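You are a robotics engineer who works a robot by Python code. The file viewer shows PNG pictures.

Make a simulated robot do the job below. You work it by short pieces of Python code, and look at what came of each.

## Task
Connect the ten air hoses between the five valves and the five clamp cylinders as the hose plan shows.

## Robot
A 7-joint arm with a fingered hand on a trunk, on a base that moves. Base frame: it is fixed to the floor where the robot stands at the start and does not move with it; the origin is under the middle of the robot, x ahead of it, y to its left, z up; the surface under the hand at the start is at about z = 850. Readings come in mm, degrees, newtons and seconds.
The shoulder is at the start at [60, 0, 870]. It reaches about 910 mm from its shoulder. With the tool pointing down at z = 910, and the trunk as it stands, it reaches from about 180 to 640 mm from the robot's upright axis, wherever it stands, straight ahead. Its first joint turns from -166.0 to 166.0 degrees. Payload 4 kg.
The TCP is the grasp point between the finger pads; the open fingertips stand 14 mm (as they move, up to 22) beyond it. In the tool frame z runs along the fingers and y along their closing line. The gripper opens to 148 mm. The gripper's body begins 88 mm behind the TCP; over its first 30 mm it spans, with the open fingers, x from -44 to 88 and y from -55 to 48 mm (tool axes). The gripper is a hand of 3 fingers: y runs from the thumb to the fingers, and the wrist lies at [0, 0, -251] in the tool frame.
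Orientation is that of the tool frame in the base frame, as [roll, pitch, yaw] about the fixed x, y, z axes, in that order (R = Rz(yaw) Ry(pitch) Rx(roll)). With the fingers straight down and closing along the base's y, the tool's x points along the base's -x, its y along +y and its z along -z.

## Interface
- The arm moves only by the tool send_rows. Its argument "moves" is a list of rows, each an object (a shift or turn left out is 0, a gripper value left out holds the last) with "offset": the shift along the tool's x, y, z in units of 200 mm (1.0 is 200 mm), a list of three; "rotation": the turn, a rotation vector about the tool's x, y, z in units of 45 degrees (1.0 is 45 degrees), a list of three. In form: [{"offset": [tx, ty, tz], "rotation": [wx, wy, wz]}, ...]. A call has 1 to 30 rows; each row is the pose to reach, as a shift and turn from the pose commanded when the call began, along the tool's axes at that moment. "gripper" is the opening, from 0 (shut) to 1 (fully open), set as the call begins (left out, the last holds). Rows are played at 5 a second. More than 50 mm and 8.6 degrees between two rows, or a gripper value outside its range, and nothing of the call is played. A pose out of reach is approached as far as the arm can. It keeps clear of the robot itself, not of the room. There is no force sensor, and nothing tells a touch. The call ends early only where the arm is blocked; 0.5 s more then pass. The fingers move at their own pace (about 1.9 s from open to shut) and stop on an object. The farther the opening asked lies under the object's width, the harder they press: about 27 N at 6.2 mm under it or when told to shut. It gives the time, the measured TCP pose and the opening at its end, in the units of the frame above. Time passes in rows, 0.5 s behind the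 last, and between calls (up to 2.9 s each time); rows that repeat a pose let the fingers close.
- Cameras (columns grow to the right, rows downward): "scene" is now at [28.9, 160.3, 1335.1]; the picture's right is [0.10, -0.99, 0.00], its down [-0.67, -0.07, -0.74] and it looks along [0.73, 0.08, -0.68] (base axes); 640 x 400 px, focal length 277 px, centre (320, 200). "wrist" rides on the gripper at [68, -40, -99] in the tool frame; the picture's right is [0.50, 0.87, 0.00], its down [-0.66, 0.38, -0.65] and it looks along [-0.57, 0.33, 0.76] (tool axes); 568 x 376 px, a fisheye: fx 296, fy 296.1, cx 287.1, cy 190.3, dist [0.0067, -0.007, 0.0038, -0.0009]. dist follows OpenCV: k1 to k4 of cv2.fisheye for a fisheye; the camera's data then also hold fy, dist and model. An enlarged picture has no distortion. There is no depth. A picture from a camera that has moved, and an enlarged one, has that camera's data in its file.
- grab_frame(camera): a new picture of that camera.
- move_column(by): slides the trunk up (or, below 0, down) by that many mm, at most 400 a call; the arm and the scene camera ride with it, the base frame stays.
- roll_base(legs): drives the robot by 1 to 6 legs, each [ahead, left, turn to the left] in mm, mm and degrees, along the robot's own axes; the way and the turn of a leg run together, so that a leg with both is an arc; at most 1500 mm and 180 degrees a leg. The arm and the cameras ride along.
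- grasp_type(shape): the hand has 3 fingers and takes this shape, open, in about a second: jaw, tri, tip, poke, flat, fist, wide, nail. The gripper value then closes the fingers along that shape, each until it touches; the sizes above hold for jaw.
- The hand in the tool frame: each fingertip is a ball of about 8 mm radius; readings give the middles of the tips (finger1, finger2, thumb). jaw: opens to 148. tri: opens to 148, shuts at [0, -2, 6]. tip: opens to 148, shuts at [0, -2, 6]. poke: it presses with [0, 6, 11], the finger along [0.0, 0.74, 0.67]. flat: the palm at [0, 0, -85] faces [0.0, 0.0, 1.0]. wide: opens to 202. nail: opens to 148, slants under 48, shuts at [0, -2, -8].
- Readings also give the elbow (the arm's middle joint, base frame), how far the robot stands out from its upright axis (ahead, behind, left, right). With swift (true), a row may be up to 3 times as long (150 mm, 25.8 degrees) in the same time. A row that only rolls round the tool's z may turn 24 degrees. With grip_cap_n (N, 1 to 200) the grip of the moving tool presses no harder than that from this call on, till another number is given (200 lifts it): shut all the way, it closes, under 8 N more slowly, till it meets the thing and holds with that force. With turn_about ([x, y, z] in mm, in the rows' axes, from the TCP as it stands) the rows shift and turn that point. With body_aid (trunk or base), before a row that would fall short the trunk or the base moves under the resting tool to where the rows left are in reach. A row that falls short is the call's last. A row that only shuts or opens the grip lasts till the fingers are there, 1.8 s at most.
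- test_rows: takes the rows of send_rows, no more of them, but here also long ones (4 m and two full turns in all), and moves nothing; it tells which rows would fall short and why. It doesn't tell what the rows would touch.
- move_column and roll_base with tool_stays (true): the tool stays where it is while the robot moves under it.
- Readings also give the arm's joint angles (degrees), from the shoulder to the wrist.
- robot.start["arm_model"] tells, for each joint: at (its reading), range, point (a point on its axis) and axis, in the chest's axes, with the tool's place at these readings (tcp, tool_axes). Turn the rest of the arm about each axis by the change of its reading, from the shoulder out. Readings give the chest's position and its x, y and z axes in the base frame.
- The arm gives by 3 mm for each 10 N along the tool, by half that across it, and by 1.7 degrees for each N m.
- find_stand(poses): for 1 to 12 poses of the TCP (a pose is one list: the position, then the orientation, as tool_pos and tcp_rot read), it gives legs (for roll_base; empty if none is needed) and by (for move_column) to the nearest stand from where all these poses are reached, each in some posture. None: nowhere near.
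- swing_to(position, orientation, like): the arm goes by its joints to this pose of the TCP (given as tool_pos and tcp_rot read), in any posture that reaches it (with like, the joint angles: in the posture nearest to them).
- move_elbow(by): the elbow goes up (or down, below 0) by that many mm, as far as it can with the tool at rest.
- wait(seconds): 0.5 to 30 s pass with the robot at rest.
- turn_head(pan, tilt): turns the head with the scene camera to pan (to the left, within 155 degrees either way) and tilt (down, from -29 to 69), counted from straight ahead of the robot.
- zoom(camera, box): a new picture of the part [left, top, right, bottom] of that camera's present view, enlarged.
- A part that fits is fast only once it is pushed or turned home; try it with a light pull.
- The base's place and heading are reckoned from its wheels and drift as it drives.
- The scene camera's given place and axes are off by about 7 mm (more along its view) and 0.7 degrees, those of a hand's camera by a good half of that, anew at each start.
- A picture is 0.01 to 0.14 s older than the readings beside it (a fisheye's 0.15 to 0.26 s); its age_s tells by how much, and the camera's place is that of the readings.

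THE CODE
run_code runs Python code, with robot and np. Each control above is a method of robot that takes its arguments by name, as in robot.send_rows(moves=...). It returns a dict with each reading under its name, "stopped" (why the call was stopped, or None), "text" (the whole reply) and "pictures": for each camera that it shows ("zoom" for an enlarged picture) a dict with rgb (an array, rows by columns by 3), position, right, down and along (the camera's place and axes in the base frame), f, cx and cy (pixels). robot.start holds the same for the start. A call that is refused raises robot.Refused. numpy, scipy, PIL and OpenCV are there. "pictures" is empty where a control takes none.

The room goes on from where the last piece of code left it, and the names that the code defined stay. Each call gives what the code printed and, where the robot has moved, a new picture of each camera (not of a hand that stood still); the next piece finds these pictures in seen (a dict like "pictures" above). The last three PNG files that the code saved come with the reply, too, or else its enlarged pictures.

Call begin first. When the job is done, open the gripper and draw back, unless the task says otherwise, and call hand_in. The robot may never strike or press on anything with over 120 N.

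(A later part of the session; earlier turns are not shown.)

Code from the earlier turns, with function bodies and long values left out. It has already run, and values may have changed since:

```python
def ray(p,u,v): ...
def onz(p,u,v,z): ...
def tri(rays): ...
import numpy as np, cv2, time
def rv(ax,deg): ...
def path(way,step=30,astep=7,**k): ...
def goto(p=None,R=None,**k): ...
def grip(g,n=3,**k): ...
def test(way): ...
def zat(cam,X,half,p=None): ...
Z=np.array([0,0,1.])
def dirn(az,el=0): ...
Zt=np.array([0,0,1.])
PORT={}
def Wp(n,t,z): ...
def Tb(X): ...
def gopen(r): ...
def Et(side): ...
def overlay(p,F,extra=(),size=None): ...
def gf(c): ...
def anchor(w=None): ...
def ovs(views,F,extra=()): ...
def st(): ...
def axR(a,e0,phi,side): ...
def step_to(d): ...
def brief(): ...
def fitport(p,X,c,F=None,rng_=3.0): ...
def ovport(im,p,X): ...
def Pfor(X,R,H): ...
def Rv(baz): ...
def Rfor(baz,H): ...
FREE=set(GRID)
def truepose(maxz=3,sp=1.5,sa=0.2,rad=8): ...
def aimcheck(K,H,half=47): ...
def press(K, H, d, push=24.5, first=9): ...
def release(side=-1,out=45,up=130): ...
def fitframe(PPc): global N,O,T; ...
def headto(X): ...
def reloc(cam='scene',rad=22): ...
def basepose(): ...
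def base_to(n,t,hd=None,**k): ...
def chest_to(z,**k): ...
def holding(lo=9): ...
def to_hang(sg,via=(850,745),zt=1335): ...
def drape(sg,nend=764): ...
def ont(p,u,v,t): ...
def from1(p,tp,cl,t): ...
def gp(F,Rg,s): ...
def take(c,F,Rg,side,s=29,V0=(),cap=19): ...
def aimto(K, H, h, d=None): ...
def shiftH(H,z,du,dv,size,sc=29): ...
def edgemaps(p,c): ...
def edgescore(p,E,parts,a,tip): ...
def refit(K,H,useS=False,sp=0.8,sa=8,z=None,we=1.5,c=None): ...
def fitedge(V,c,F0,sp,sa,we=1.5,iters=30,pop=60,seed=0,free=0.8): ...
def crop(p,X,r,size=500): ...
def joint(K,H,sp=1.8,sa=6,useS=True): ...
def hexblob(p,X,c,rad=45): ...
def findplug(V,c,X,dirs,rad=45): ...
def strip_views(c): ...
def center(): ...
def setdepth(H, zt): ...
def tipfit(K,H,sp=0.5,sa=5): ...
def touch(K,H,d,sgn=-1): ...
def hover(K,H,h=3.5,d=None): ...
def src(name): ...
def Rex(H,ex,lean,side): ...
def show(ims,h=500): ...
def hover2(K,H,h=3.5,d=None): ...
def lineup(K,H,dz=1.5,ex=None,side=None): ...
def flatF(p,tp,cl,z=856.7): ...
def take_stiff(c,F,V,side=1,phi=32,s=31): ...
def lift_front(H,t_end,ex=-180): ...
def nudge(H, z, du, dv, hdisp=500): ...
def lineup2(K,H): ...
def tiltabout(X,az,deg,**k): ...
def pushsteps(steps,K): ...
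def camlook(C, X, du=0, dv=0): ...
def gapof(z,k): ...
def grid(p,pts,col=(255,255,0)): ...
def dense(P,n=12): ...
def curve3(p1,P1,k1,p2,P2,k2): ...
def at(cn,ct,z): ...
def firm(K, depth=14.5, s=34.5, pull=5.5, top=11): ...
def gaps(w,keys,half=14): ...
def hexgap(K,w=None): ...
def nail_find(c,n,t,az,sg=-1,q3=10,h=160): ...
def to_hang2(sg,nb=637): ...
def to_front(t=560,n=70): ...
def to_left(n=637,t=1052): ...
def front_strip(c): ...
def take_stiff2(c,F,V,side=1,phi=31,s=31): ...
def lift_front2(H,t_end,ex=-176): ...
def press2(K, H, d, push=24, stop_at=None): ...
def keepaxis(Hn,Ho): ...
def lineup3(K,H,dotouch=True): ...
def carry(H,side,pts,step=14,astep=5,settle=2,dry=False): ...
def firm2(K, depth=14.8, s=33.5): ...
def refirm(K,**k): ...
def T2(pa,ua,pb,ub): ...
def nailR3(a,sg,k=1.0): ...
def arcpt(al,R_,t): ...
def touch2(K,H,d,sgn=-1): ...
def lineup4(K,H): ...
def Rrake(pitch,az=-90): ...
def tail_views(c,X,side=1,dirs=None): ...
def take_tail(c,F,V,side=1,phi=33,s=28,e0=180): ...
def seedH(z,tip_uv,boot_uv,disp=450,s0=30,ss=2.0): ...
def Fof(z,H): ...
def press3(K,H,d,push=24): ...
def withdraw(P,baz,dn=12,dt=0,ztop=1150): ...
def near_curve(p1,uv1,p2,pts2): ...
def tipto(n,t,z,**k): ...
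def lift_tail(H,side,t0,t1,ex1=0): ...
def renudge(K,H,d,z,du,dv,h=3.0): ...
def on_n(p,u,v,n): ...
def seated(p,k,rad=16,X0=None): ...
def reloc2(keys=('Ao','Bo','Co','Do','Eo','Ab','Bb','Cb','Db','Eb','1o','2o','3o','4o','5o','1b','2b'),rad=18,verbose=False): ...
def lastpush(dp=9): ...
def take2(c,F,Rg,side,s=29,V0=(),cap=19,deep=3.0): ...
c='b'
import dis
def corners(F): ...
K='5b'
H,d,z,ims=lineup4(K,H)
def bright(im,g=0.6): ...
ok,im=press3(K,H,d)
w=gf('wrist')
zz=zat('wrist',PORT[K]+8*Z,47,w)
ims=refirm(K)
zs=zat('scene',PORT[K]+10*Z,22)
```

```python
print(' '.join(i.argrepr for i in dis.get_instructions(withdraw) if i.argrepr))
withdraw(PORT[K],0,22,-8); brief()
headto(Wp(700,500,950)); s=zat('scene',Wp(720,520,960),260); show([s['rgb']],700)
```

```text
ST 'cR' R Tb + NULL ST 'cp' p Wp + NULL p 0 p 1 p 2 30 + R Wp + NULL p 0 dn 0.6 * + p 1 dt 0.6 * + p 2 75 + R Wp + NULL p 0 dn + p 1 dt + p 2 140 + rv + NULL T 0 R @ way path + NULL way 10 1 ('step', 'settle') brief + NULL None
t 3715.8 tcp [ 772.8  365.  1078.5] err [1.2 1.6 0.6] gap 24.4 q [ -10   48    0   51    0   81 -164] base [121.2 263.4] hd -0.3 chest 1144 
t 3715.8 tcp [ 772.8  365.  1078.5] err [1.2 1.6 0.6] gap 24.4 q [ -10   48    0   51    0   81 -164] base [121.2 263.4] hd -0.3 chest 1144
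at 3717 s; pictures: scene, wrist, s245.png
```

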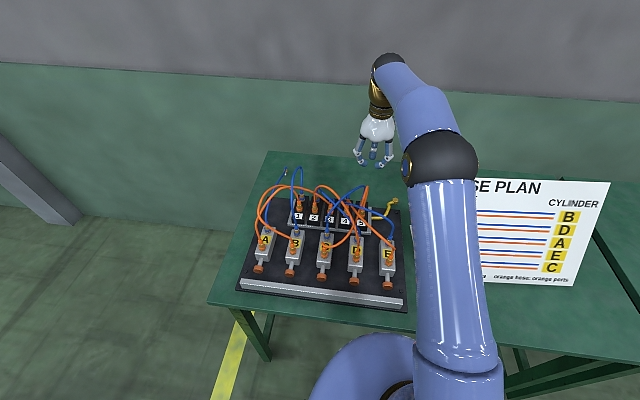

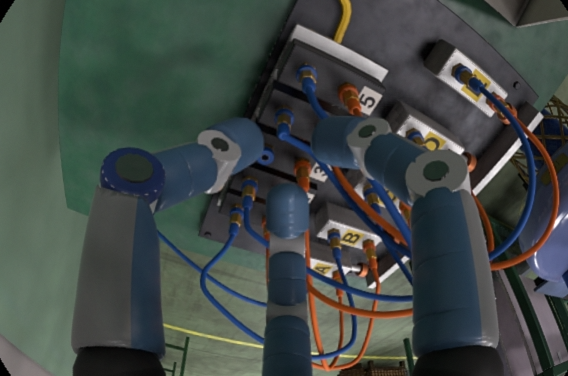

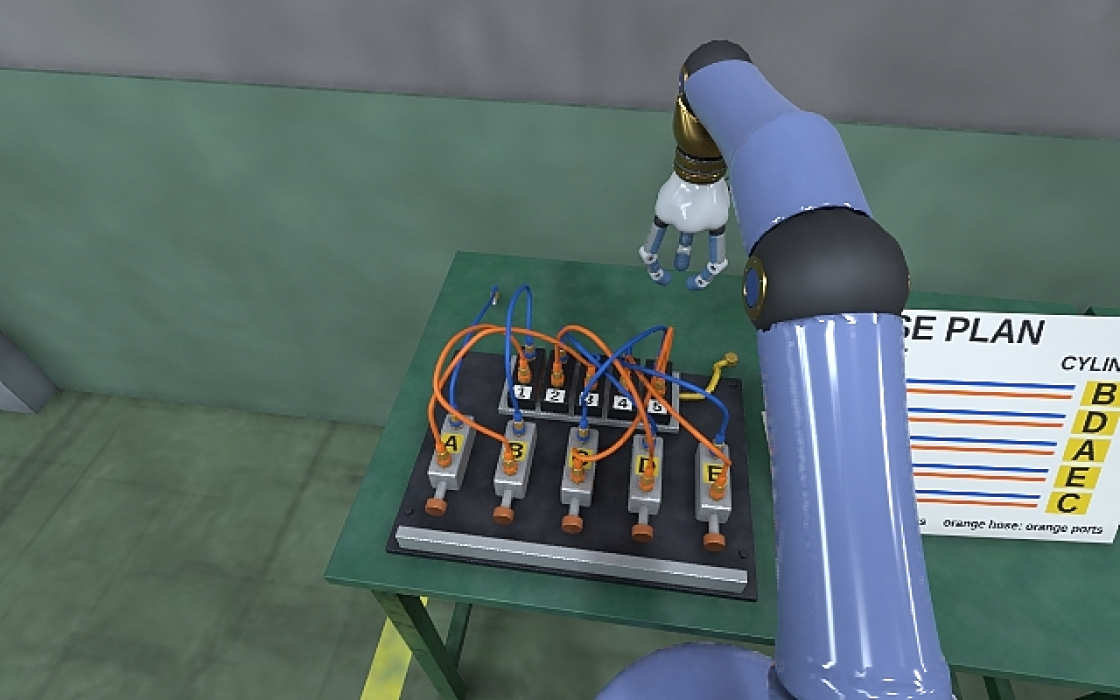

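```python
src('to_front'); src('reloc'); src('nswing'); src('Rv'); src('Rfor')
way=[(Wp(760,360,1200),Rv(290)),(Wp(680,340,1240),Rv(230)),(Wp(590,300,1240),Rv(170)),(Wp(520,270,1240),Rv(120))]
print(test(way)); path(way); brief()
headto(Wp(800,650,900)); s=zat('scene',Wp(800,650,900),190); show([s['rgb']],700)
```

```text
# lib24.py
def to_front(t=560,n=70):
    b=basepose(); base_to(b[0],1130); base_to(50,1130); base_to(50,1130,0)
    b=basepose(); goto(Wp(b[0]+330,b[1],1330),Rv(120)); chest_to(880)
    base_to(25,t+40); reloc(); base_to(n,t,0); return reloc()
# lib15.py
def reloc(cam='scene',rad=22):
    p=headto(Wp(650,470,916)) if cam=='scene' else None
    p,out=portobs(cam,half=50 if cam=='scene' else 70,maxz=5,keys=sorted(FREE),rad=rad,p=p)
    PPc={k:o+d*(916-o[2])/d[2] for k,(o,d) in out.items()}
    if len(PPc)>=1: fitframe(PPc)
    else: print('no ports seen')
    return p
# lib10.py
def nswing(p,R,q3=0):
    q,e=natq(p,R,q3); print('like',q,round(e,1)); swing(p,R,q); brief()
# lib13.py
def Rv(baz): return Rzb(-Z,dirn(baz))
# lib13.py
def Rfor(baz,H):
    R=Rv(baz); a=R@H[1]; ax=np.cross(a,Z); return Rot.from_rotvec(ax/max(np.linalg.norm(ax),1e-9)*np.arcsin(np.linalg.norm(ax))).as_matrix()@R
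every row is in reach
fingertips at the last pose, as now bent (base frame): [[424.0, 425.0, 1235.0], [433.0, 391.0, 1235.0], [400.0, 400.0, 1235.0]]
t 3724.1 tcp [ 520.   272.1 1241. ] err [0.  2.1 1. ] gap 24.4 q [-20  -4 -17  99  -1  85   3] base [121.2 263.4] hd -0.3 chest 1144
at 3725 s; pictures: scene, wrist, s246.png
```

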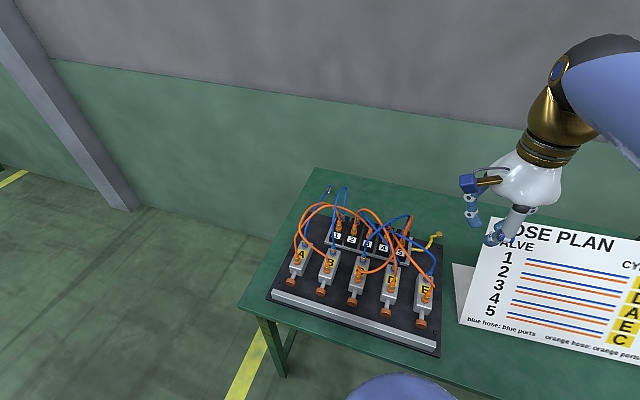

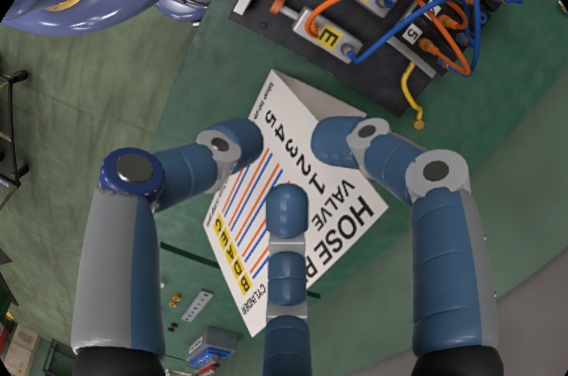

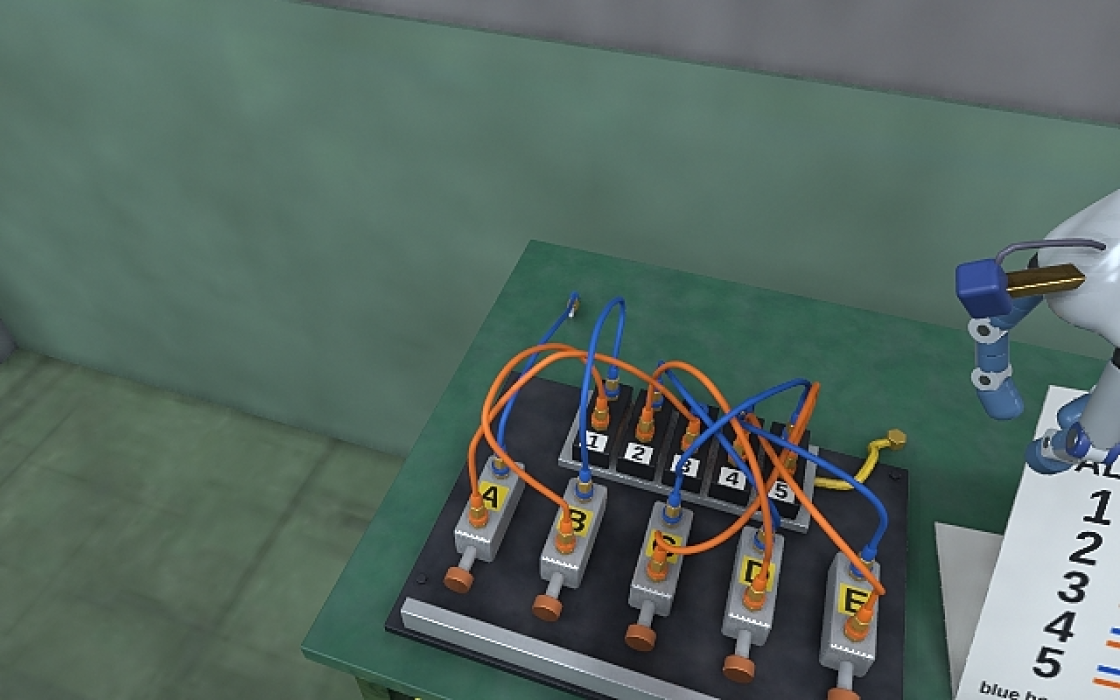

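```python
b=basepose(); base_to(25,b[1]); base_to(25,1130); base_to(25,1130,-90); base_to(700,1130); brief()
_=reloc2(verbose=True); brief()
headto(Wp(780,650,900)); s=zat('scene',Wp(780,650,900),260); show([overlay(s,None,[PORT[k] for k in PORT])],700)
```

```text
t 3726.7 tcp [ 420.2  270.9 1239.9] err [0. 0. 0.] gap 24.4 q [-20  -4 -17  99  -1  85   2] base [ 23.6 262.4] hd -0.2 chest 1143 
t 3732.6 tcp [ 426.5 1165.4 1240.8] err [0. 0. 0.] gap 24.4 q [-20  -4 -17  99  -1  85   2] base [  29.9 1153.6] hd 0.2 chest 1144 
t 3737.2 tcp [  24.3  732.4 1241. ] err [0. 0. 0.] gap 24.4 q [-20  -4 -17  99  -1  85   2] base [  19.1 1128.5] hd -91.1 chest 1143 
t 3742.2 tcp [ 704.7  734.  1239.7] err [0. 0. 0.] gap 24.4 q [-20  -4 -17  99  -1  85   2] base [ 702.  1130.6] hd -91.2 chest 1144 
t 3742.2 tcp [ 704.7  734.  1239.7] err [0. 0. 0.] gap 24.4 q [-20  -4 -17  99  -1  85   2] base [ 702.  1130.6] hd -91.2 chest 1144 
{'Ao': ([7.0, 7.7], 0.75), 'Bo': ([5.7, 7.3], 0.72), 'Ab': ([7.7, 6.6], 0.6), 'Bb': ([5.6, 7.0], 0.63), '3o': ([4.9, 5.4], 0.72), '1o': ([6.4, 5.0], 0.74), '2o': ([5.7, 5.2], 0.75)}
frame from 7 shift [4.6 6.1] turn -0.81 res 0.54
t 3742.2 tcp [ 696.3  728.6 1239.7] err [0. 0. 0.] gap 24.4 q [-20  -4 -17  99  -1  85   2] base [ 688.  1125.1] hd -90.4 chest 1144
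at 3745 s; pictures: scene, wrist, s247.png
```

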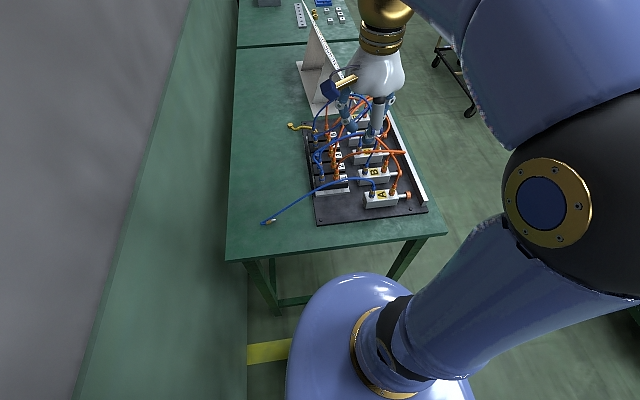

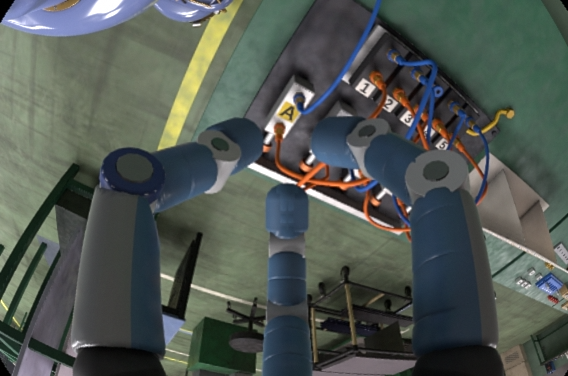

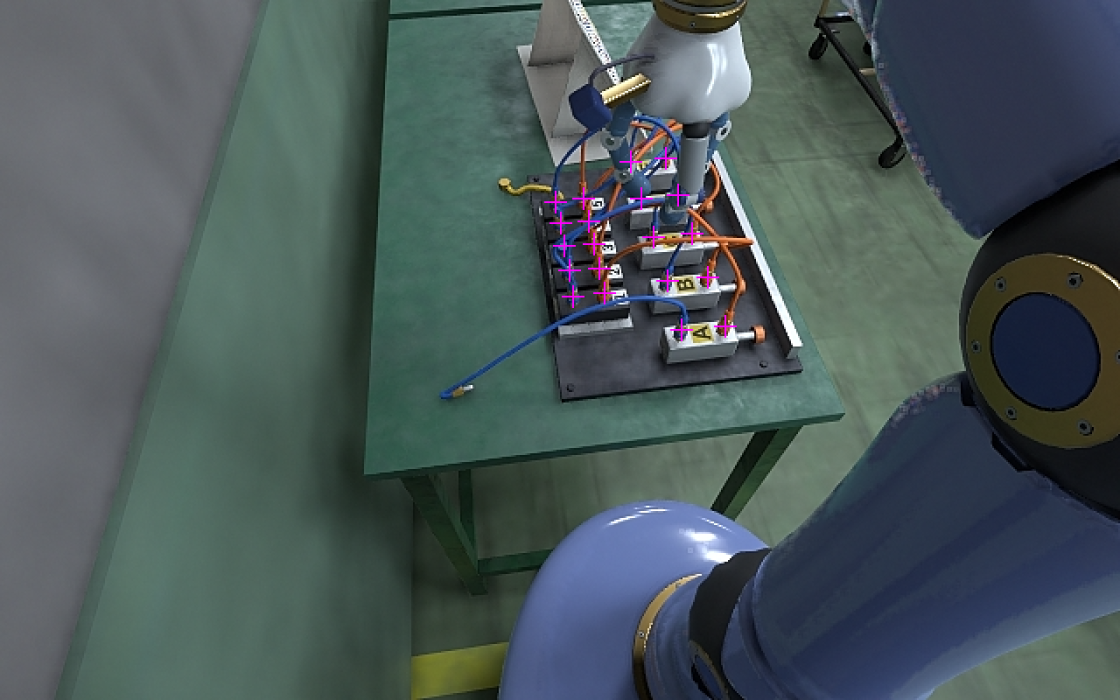

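```python
base_to(800,1100,-90); _=reloc2(); 
p=headto(Wp(920,690,857)); s=zat('scene',Wp(915,690,865),60); s2=zat('scene',Wp(790,670,900),220)
show([s['rgb'],s2['rgb']],560); print(s['rgb'].shape)
```

```text
t 3746.4 tcp [ 809.6  702.6 1239.6] err [0. 0. 0.] gap 24.4 q [-20  -4 -17  99  -1  85   2] base [ 804.6 1097.9] hd -89.9 chest 1144 
frame from 8 shift [ 0.6 -0.6] turn -0.04 res 0.84
(400, 640, 3)
at 3749 s; pictures: scene, wrist, s248.png
```

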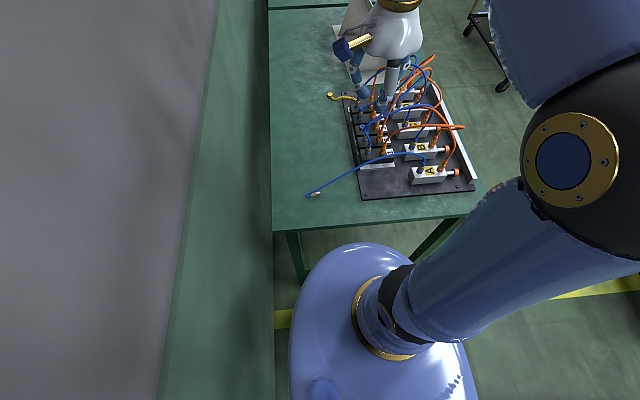

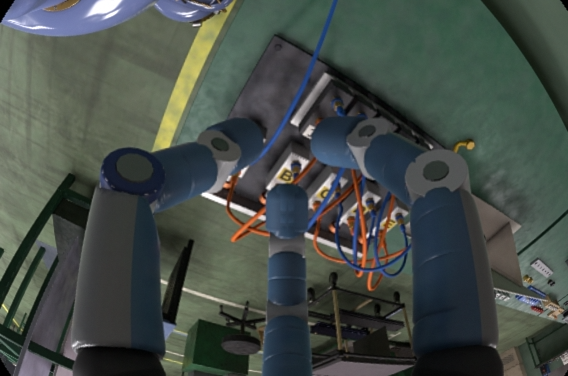

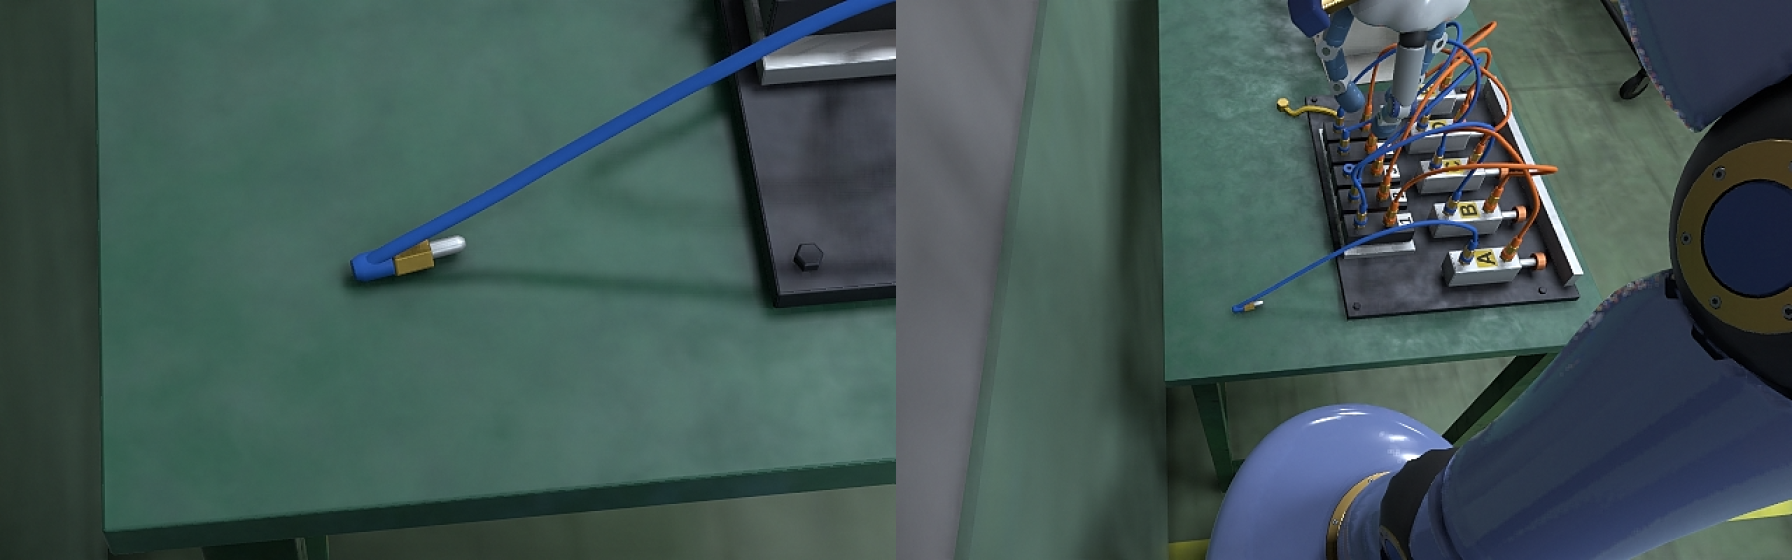

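```python
way=[(Wp(880,690,1200),Rv(36)),(Wp(850,690,1030),Rv(36))]
print(test(way)); path(way,settle=2); grip(gopen(26),4,grip_cap_n=8); w=anchor(); brief()
X=Wp(850,680,900)
zw=zat('wrist',X,110,w); headto(X); zs=zat('scene',X,110)
show([zw['rgb'],zs['rgb']],560); print(zw['rgb'].shape,zs['rgb'].shape)
```

```text
every row is in reach
fingertips at the last pose, as now bent (base frame): [[668.0, 892.0, 1025.0], [635.0, 881.0, 1025.0], [641.0, 915.0, 1025.0]]
t 3752.6 tcp [ 851.   687.7 1034.2] err [-1.6  0.1  1.2] gap 36.1 q [-20  10 -12 122   3  49   0] base [ 803.3 1098.7] hd -89.9 chest 1144 
(568, 568, 3) (400, 640, 3)
at 3754 s; pictures: scene, wrist, s249.png
```

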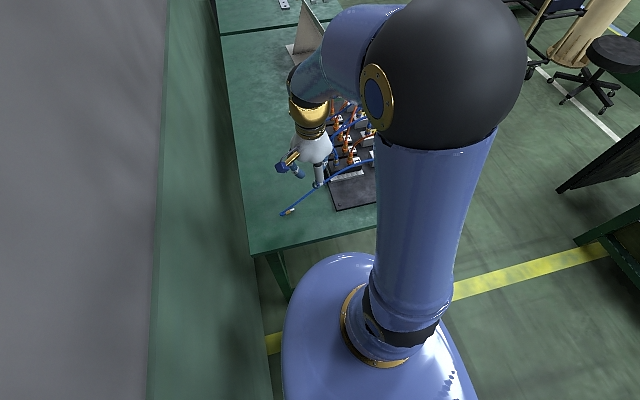

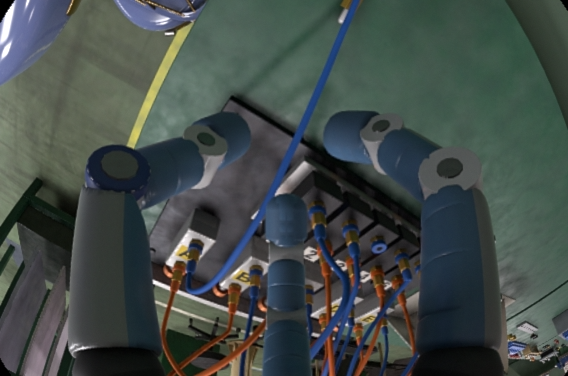

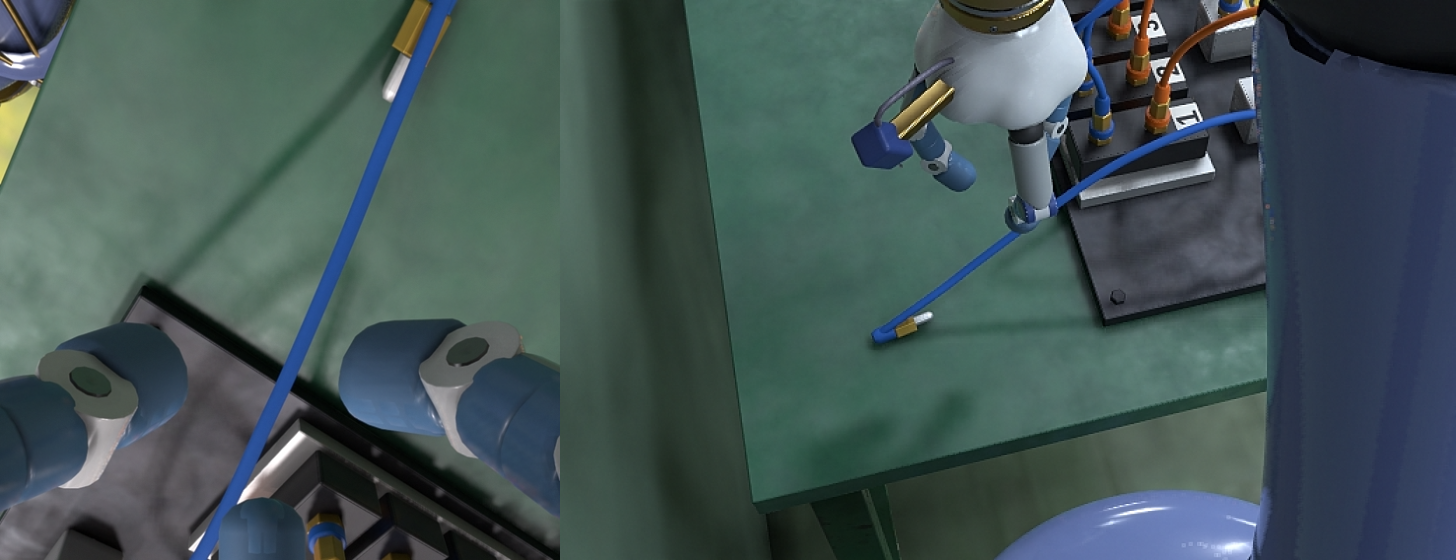

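```python
k=568/560
wp=np.array([(431,30),(380,155),(331,275),(285,385),(245,468)])*k
sp_=np.array([(880,334),(900,320),(950,283),(1000,246),(1080,189),(1150,149),(1230,121)],float); sp_[:,0]-=560; sp_/=1.4
ts=np.linspace(0,len(sp_)-1,400); S=np.stack([np.interp(ts,np.arange(len(sp_)),sp_[:,i]) for i in (0,1)],1)
HP=[]
for u,v in wp:
    r=ray(zw,u,v); best=min((tri([r,ray(zs,*q)]) for q in S),key=lambda x:max(x[1])); HP.append(best[0]); print(Tb(best[0]),best[1])
print('boot',Tb(onz(zs,(878-560)/1.4,338/1.4,856)),'tip',Tb(onz(zs,(931-560)/1.4,316/1.4,856.7)))
```

```text
[931.7 673.8 867.7] [0.05, 0.05]
[894.7 667.3 889.6] [0.12, 0.12]
[857.3 660.4 911.2] [0.06, 0.06]
[820.2 653.8 931.3] [0.14, 0.14]
[793.4 652.8 952.7] [0.11, 0.11]
boot [949.  677.3 856. ] tip [907.7 669.4 856.7]
at 3754 s; pictures: none, as the robot has not moved
```

```python
base_to(770,1190,tool_stays=True); anchor()
w=gf('wrist'); Xh=Wp(835,656.5,923)
way=[(Wp(835,660,975),Rv(39))]
print(test(way+[(Wp(835,660,900),Rv(39))])); path(way,settle=2); w=anchor(); brief()
zw=zat('wrist',Xh,70,w); show([overlay(zw,None,HP)],500)
```

```text
t 3756.4 tcp [ 852.3  690.1 1033.2] err [0. 0. 0.] gap 36.2 q [-19  24 -11 102   5  56   1] base [ 763.5 1194.9] hd -90.1 chest 1143 
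every row is in reach
fingertips at the last pose, as now bent (base frame): [[665.0, 860.0, 894.0], [622.0, 842.0, 894.0], [629.0, 887.0, 893.0]]
t 3757.6 tcp [832.7 660.  976. ] err [-1.8 -0.3  0.3] gap 36.2 q [-15  32  -9  98   6  50  -6] base [ 763.6 1194.7] hd -90.1 chest 1143
at 3758 s; pictures: scene, wrist, s250.png
```

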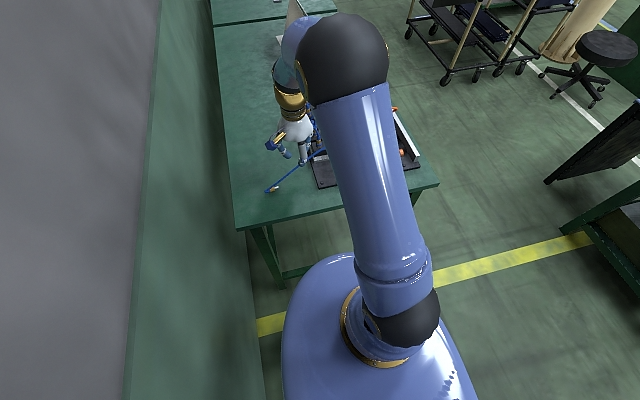

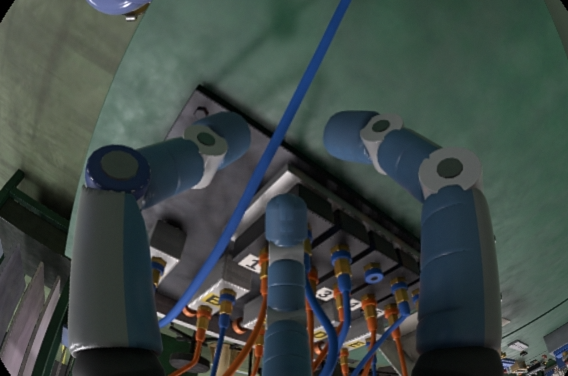

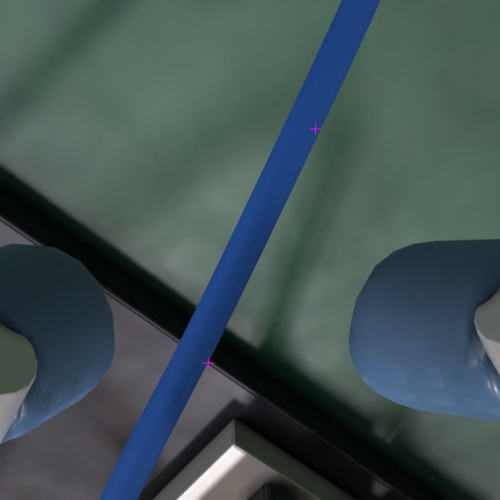

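```python
path([(Wp(835,654,950),Rv(39)),(Wp(835,655,915),Rv(39)),(Wp(835,657,902),Rv(39))],step=8,settle=2); w=st()
i1=zat('wrist',w['toolp']+15*Z,70,w)['rgb']
grip(0,8,grip_cap_n=6); w=st()
i2=zat('wrist',w['toolp']+15*Z,70,w)['rgb']; i3=zat('scene',w['toolp']+15*Z,90)['rgb']
show([i1,i2,i3],420)
```

```text
gap 36.2 r [26.4 27.1 26.5] z [5.8 6.2 5.9] tcp [835.2 657.2 900.3] err [ 0.2  0.2 -1.7]
gap 0.1 r [6.  8.  5.7] z [7.6 5.5 5.7] tcp [835.1 657.1 900.5] err [ 0.1  0.1 -1.5]
at 3763 s; pictures: scene, wrist, s251.png
```

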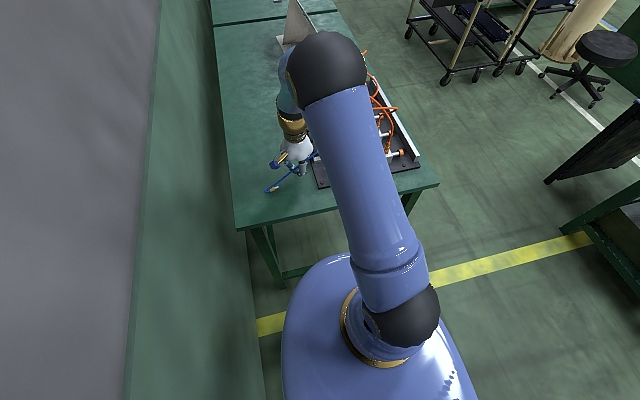

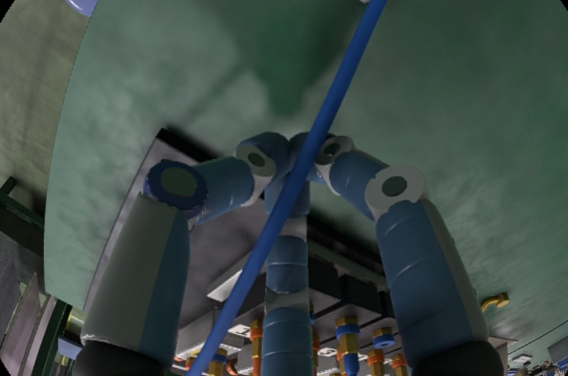

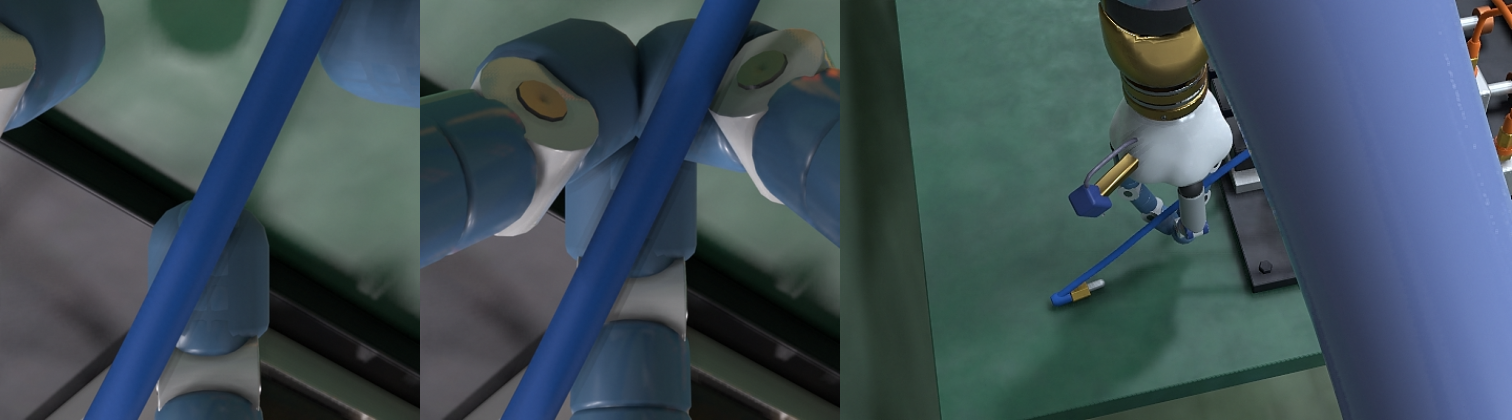

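```python
path([(Wp(835,665,960),Rv(40)),(Wp(825,690,1020),Rv(48))],step=8,settle=3); robot.wait(seconds=1.5); w=st()
X=Wp(860,700,940); headto(X); s=zat('scene',X,130)
show([s['rgb']],600)
```

```text
gap 0.1 r [6.  8.  5.3] z [7.6 5.5 7. ] tcp [ 824.7  686.7 1018.1] err [-0.3 -3.3 -1.9]
at 3770 s; pictures: scene, wrist, s252.png
```

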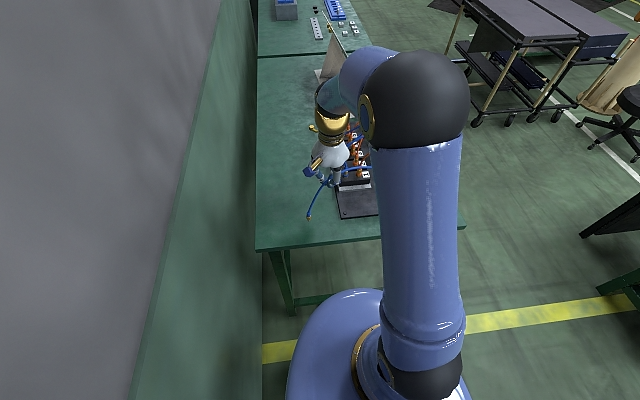

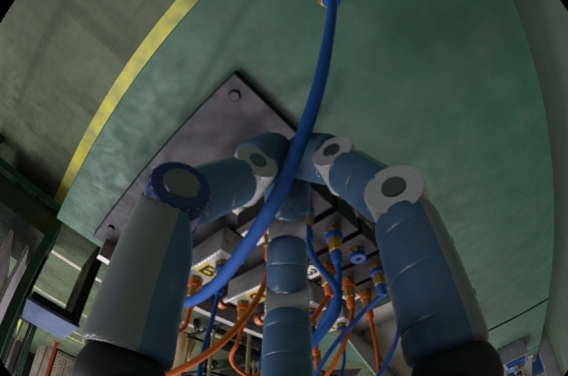

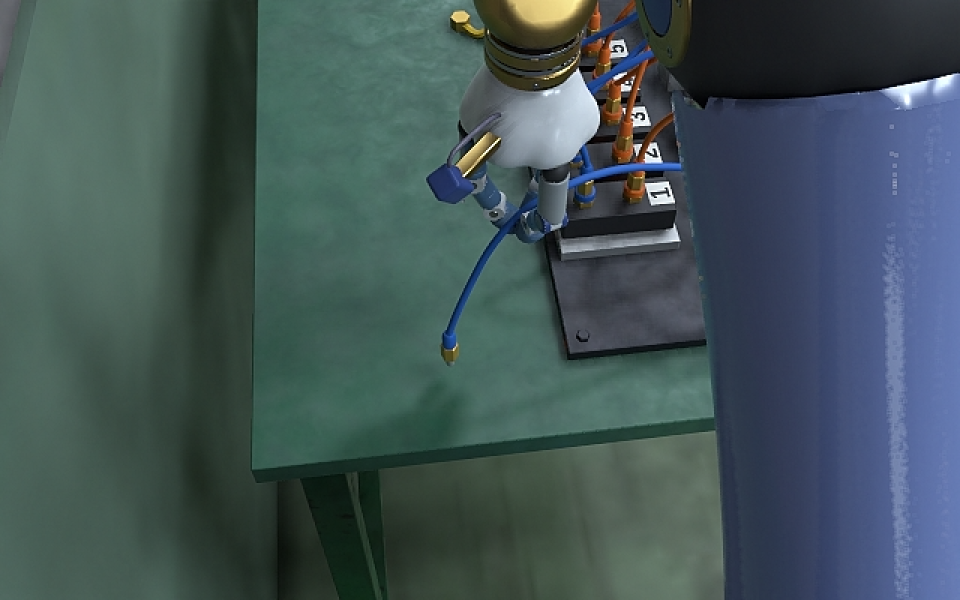

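```python
way=[(Wp(790,750,1025),Rv(62)),(Wp(755,795,1020),Rv(77))]
print(test(way)); path(way,step=10,settle=1)
base_to(640,1300,tool_stays=True); anchor()
way=[(Wp(700,835,1005),Rv(95)),(Wp(630,855,985),Rv(115)),(Wp(590,850,960),Rv(126))]
print(test(way)); path(way,step=10,settle=3); robot.wait(seconds=1.5); brief()
X=Wp(620,820,880); headto(X); s=zat('scene',X,200)
show([s['rgb']],600)
```

```text
every row is in reach
fingertips at the last pose, as now bent (base frame): [[537.0, 979.0, 1011.0], [531.0, 969.0, 1012.0], [527.0, 979.0, 1011.0]]
t 3777.5 tcp [ 755.7  799.8 1018.3] err [0. 0. 0.] gap 0.1 q [-14  25   0 102   0  53 -33] base [ 645.4 1304.1] hd -90.0 chest 1144 
every row is in reach
fingertips at the last pose, as now bent (base frame): [[360.0, 1000.0, 954.0], [363.0, 989.0, 955.0], [353.0, 992.0, 954.0]]
t 3783.6 tcp [589.  850.2 960.2] err [-1.   0.2  0.2] gap 0.1 q [  12   23    5  118   -4   39 -100] base [ 645.4 1304. ] hd -90.0 chest 1144
at 3787 s; pictures: scene, wrist, s253.png
```

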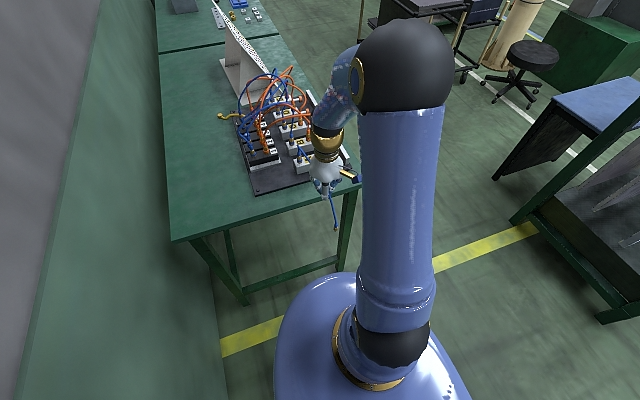

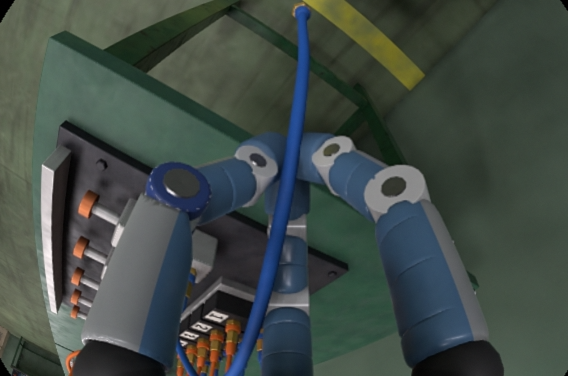

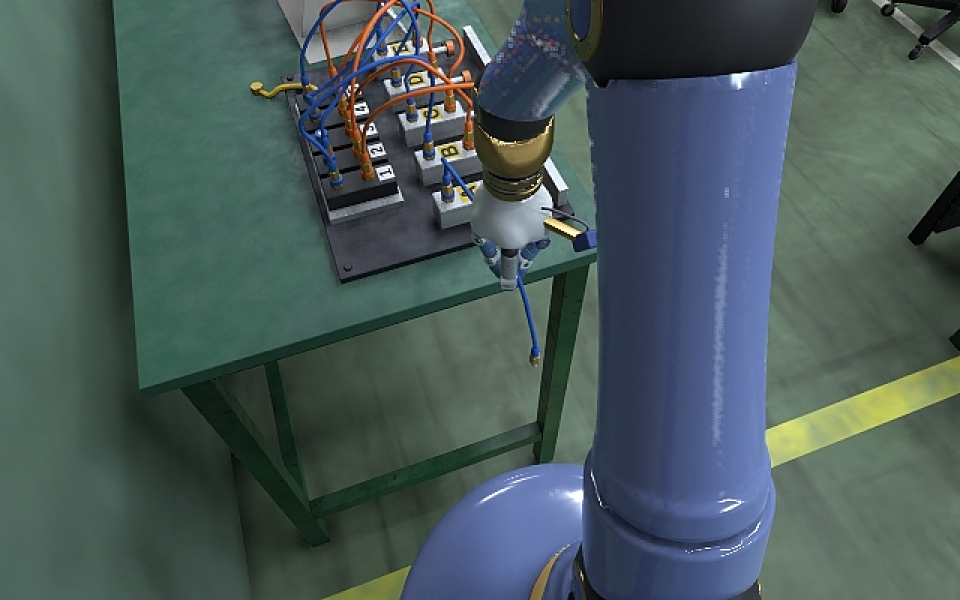

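```python
path([(Wp(595,858,900),Rv(124)),(Wp(600,865,860),Rv(122))],step=8,settle=3); w=st(); i0=w['rgb']
grip(gopen(34),6,grip_cap_n=8); robot.wait(seconds=1)
path([(Wp(600,880,900),Rv(120)),(Wp(610,900,1000),Rv(110))],step=12,settle=2); robot.wait(seconds=2); brief()
X=Wp(620,820,800); headto(X); s=zat('scene',X,220)
show([i0,s['rgb']],500)
```

```text
gap 0.1 r [7.1 8.  5.3] z [6.9 5.5 7. ] tcp [599.7 864.5 860.9] err [-0.3 -0.5  0.9]
t 3799.3 tcp [ 608.3  899.1 1000.4] err [-1.7 -0.9  0.4] gap 53.5 q [  9  11   4 127  -1  42 -85] base [ 645.4 1304. ] hd -90.0 chest 1144
at 3802 s; pictures: scene, wrist, s254.png
```

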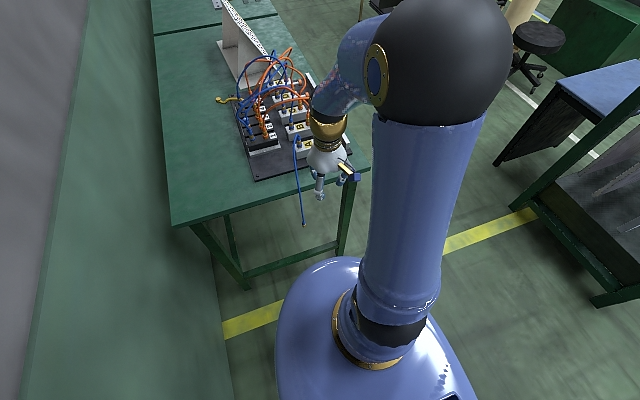

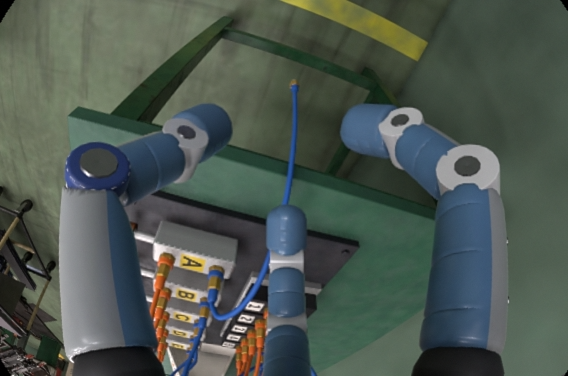

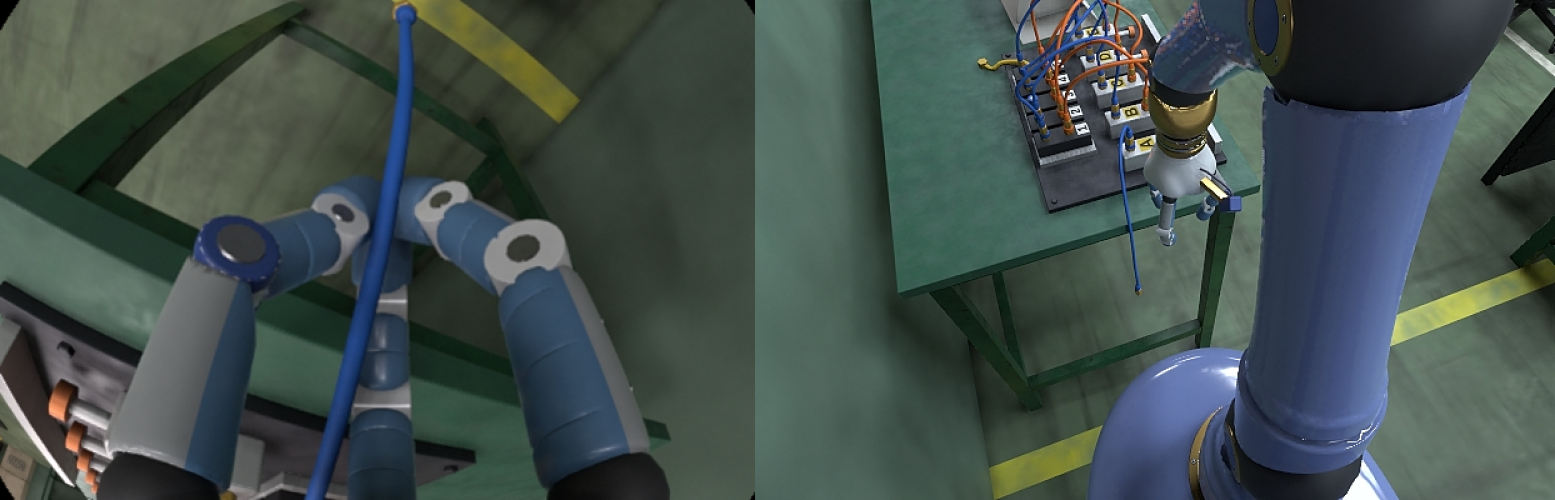

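```python
w=gf('wrist'); p=gf('scene')
X,e=tri([ray(w,294,84),ray(s,(1138-755)*400/500,291*400/500)]); print(Tb(X),e)
print(' '.join(i.argrepr for i in dis.get_instructions(tail_views) if i.argrepr))
print(' '.join(i.argrepr for i in dis.get_instructions(take_tail) if i.argrepr))
show([zat('wrist',X,50,w)['rgb'],zat('scene',X,50)['rgb']],450)
```

```text
[656.7 811.5 644.7] [1.7, 1.7]
grip + NULL gopen + NULL 30 2 8 ('grip_cap_n',) axR + NULL dirn + NULL 0 80 dirn + NULL 180 30 side R1 axR + NULL dirn + NULL 0 80 dirn + NULL 180 side 50 * - 30 side R2 X 35 N * - 55 Z * + side 10 * T * + P1 goto + NULL Wp + NULL 240 Tb + NULL X 1 900 R1 25 ('step',) goto + NULL P1, R1 15 2 ('step', 'settle') anchor + NULL w zat + NULL 'wrist' X 65 w V rv + NULL Z 55 side * R1 @ R2 goto + NULL X 42 N * - 45 Z * + side 12 * T * - axR + NULL dirn + NULL 0 80 dirn + NULL 180 25 side rv + NULL Zt -55 side * @ 12 2 ('step', 'settle') anchor + NULL w, V insert + NULL|self 0 zat + NULL 'wrist' X 65 w findplug + NULL V, c X, dirs to L1 dirn + NULL 0 60 dirn + NULL 0 85 F brief + NULL F, V w
axR + NULL F 'a' dirn + NULL e0 phi, side Rg gp + NULL F, Rg s G, Rg Et + NULL side @ E goto + NULL G 42 E * + 10 Rg None None 2 * - Rg 10 ('step',) grip + NULL gopen + NULL 20 2 8 ('grip_cap_n',) take + NULL c, F Rg, side s, V H, ims brief + NULL H, ims
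at 3802 s; pictures: s255.png
```

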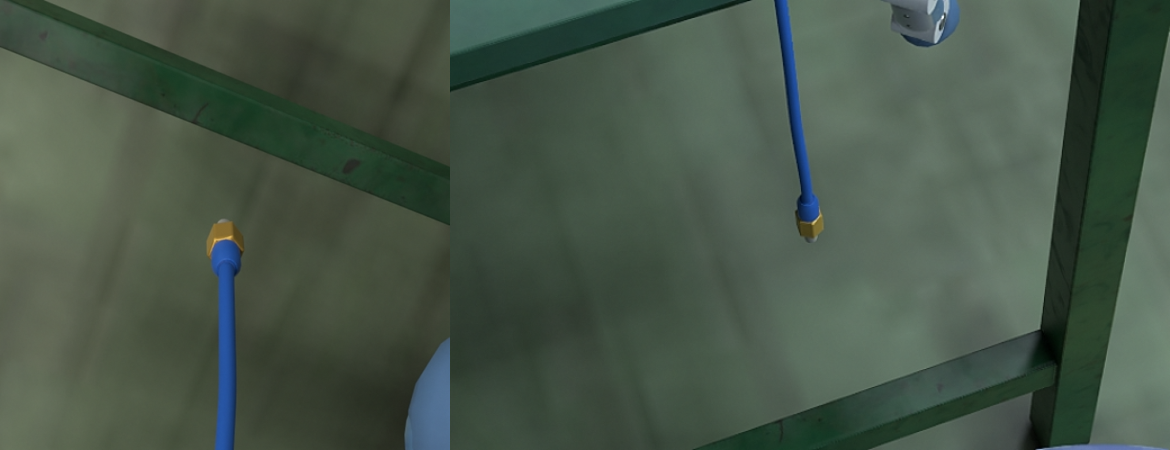

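```python
def tail_views_az(c,X,az=-90,side=1):
    I=dirn(az); L=dirn(az+90); grip(gopen(30),2,grip_cap_n=8)
    R1=axR(dirn(az,80),dirn(az+180),30,side); P1=X-35*I+55*Z+side*10*L
    R2=axR(dirn(az,80),dirn(az+180),25,side)@rv(Zt,-55*side); P2=X-42*I+45*Z-side*12*L
    P0=X-105*I; P0[2]=860
    print(test([(P0,R1),(P1,R1),(P2,R2)]))
    goto(P0,R1,step=25); goto(P1,R1,step=15,settle=2); w=anchor(); V=[zat('wrist',X,65,w)]
    goto(P2,R2,step=12,settle=2); w=anchor(); V.insert(0,zat('wrist',X,65,w))
    F=findplug(V,c,X,[dirn(az,60),dirn(az,85)]); brief(); return F,V,w
goto(Wp(655,915,930),Rv(30),step=20)
base_to(655,1340,tool_stays=True); chest_to(840,tool_stays=True); anchor(); brief()
X=Wp(656.7,811.5,644.7)
F,V,w=tail_views_az('b',X); print(corners(F))
show(ovs(V,F),500)
```

```text
t 3806.4 tcp [652.3 915.3 931.2] err [0. 0. 0.] gap 53.5 q [-10  23 -11 126   8  32  -8] base [ 654.8 1338.7] hd -90.1 chest 1144 
t 3811.3 tcp [653.3 916.5 930.4] err [-1.2  0.6 -0.5] gap 53.4 q [-12   0 -12  96   0  84   0] base [ 654.8 1338.7] hd -90.1 chest 842 
every row is in reach
fingertips at the last pose, as now bent (base frame): [[434.0, 1025.0, 681.0], [415.0, 980.0, 691.0], [383.0, 1018.0, 679.0]]
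hex at [657.1 809.9 638.6] [0.09, 0.09]
tip [656.8 810.3 620. ] hosedir az,el [-73.2  89.5] score 689
t 3818.4 tcp [642.1 854.1 689.6] err [-1.8  0.3  0.4] gap 42.4 q [  4  15   2 124  -1  25 -56] base [ 654.8 1338.7] hd -90.1 chest 840 
[-157.  -97.  -37.   23.   83.  143.]
at 3818 s; pictures: scene, wrist, s256.png
```

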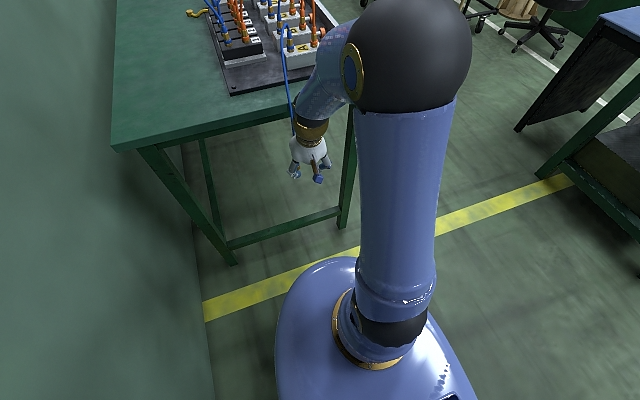

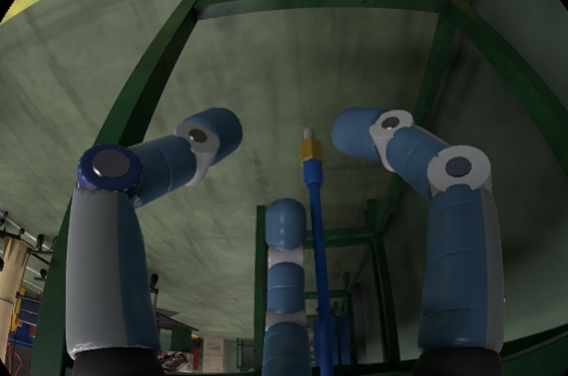

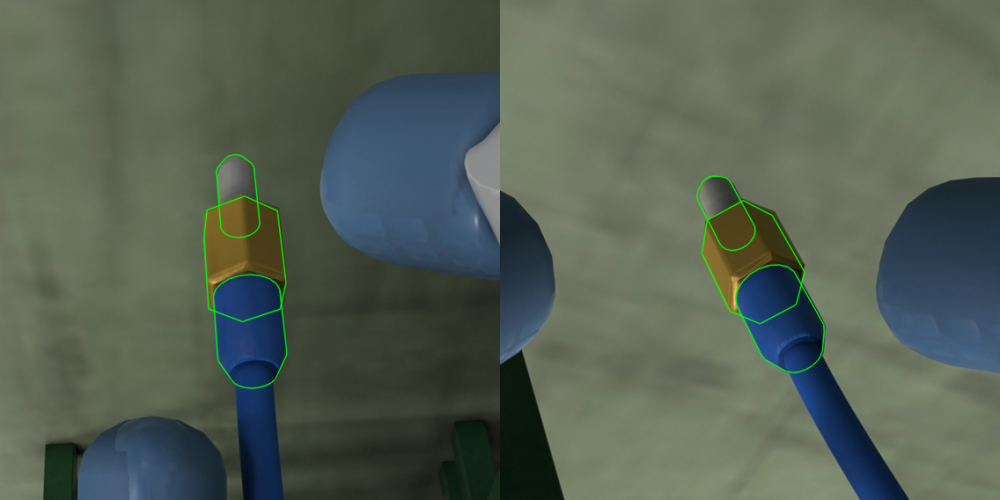

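```python
Rg=axR(F['a'],dirn(113),30,1); E=Rg@Et(1)
print(test([(gp(F,Rg,26)+42*E,Rg),(gp(F,Rg,26),Rg)]))
goto(gp(F,Rg,26)+42*E,Rg,step=10,settle=2)
H,ims=take2(c,F,Rg,1,s=26,V0=V,cap=16,deep=1.5)
brief(); show(ims,420)
```

```text
every row is in reach
fingertips at the last pose, as now bent (base frame): [[461.0, 975.0, 653.0], [419.0, 945.0, 653.0], [417.0, 992.0, 631.0]]
tip [656.7 810.3 620.4] hosedir az,el [-0.1 89.5] score 1034
gap 24.9 r [20.1 19.8 20. ] z [5.1 6.8 6.1] tcp [656.  810.6 652.6] err [-0.2 -1.2  0.3]
gap 9.9 r [12.3  9.4 11. ] z [5.  5.  4.6] tcp [656.  810.7 652.5] err [-0.2 -1.1  0.1]
tip [657.6 801.6 622. ] hosedir az,el [94.3 77.3] score 200 | in tool [-2.1 -6.9 31. ] [0.069, 0.291, -0.954] phi 17.4
s [29.5 27.7 24.2] up [-4.6 -3.5 11.7] lat [10.9 -8.1  0.3] d [11.8  8.8 11.7]
t 3829.4 tcp [654.9 810.6 652.2] err [-1.3 -1.2 -0.2] gap 9.9 q [ 32  26  28 127  34   5 -65] base [ 654.8 1338.7] hd -90.1 chest 840
at 3829 s; pictures: scene, wrist, s257.png
```

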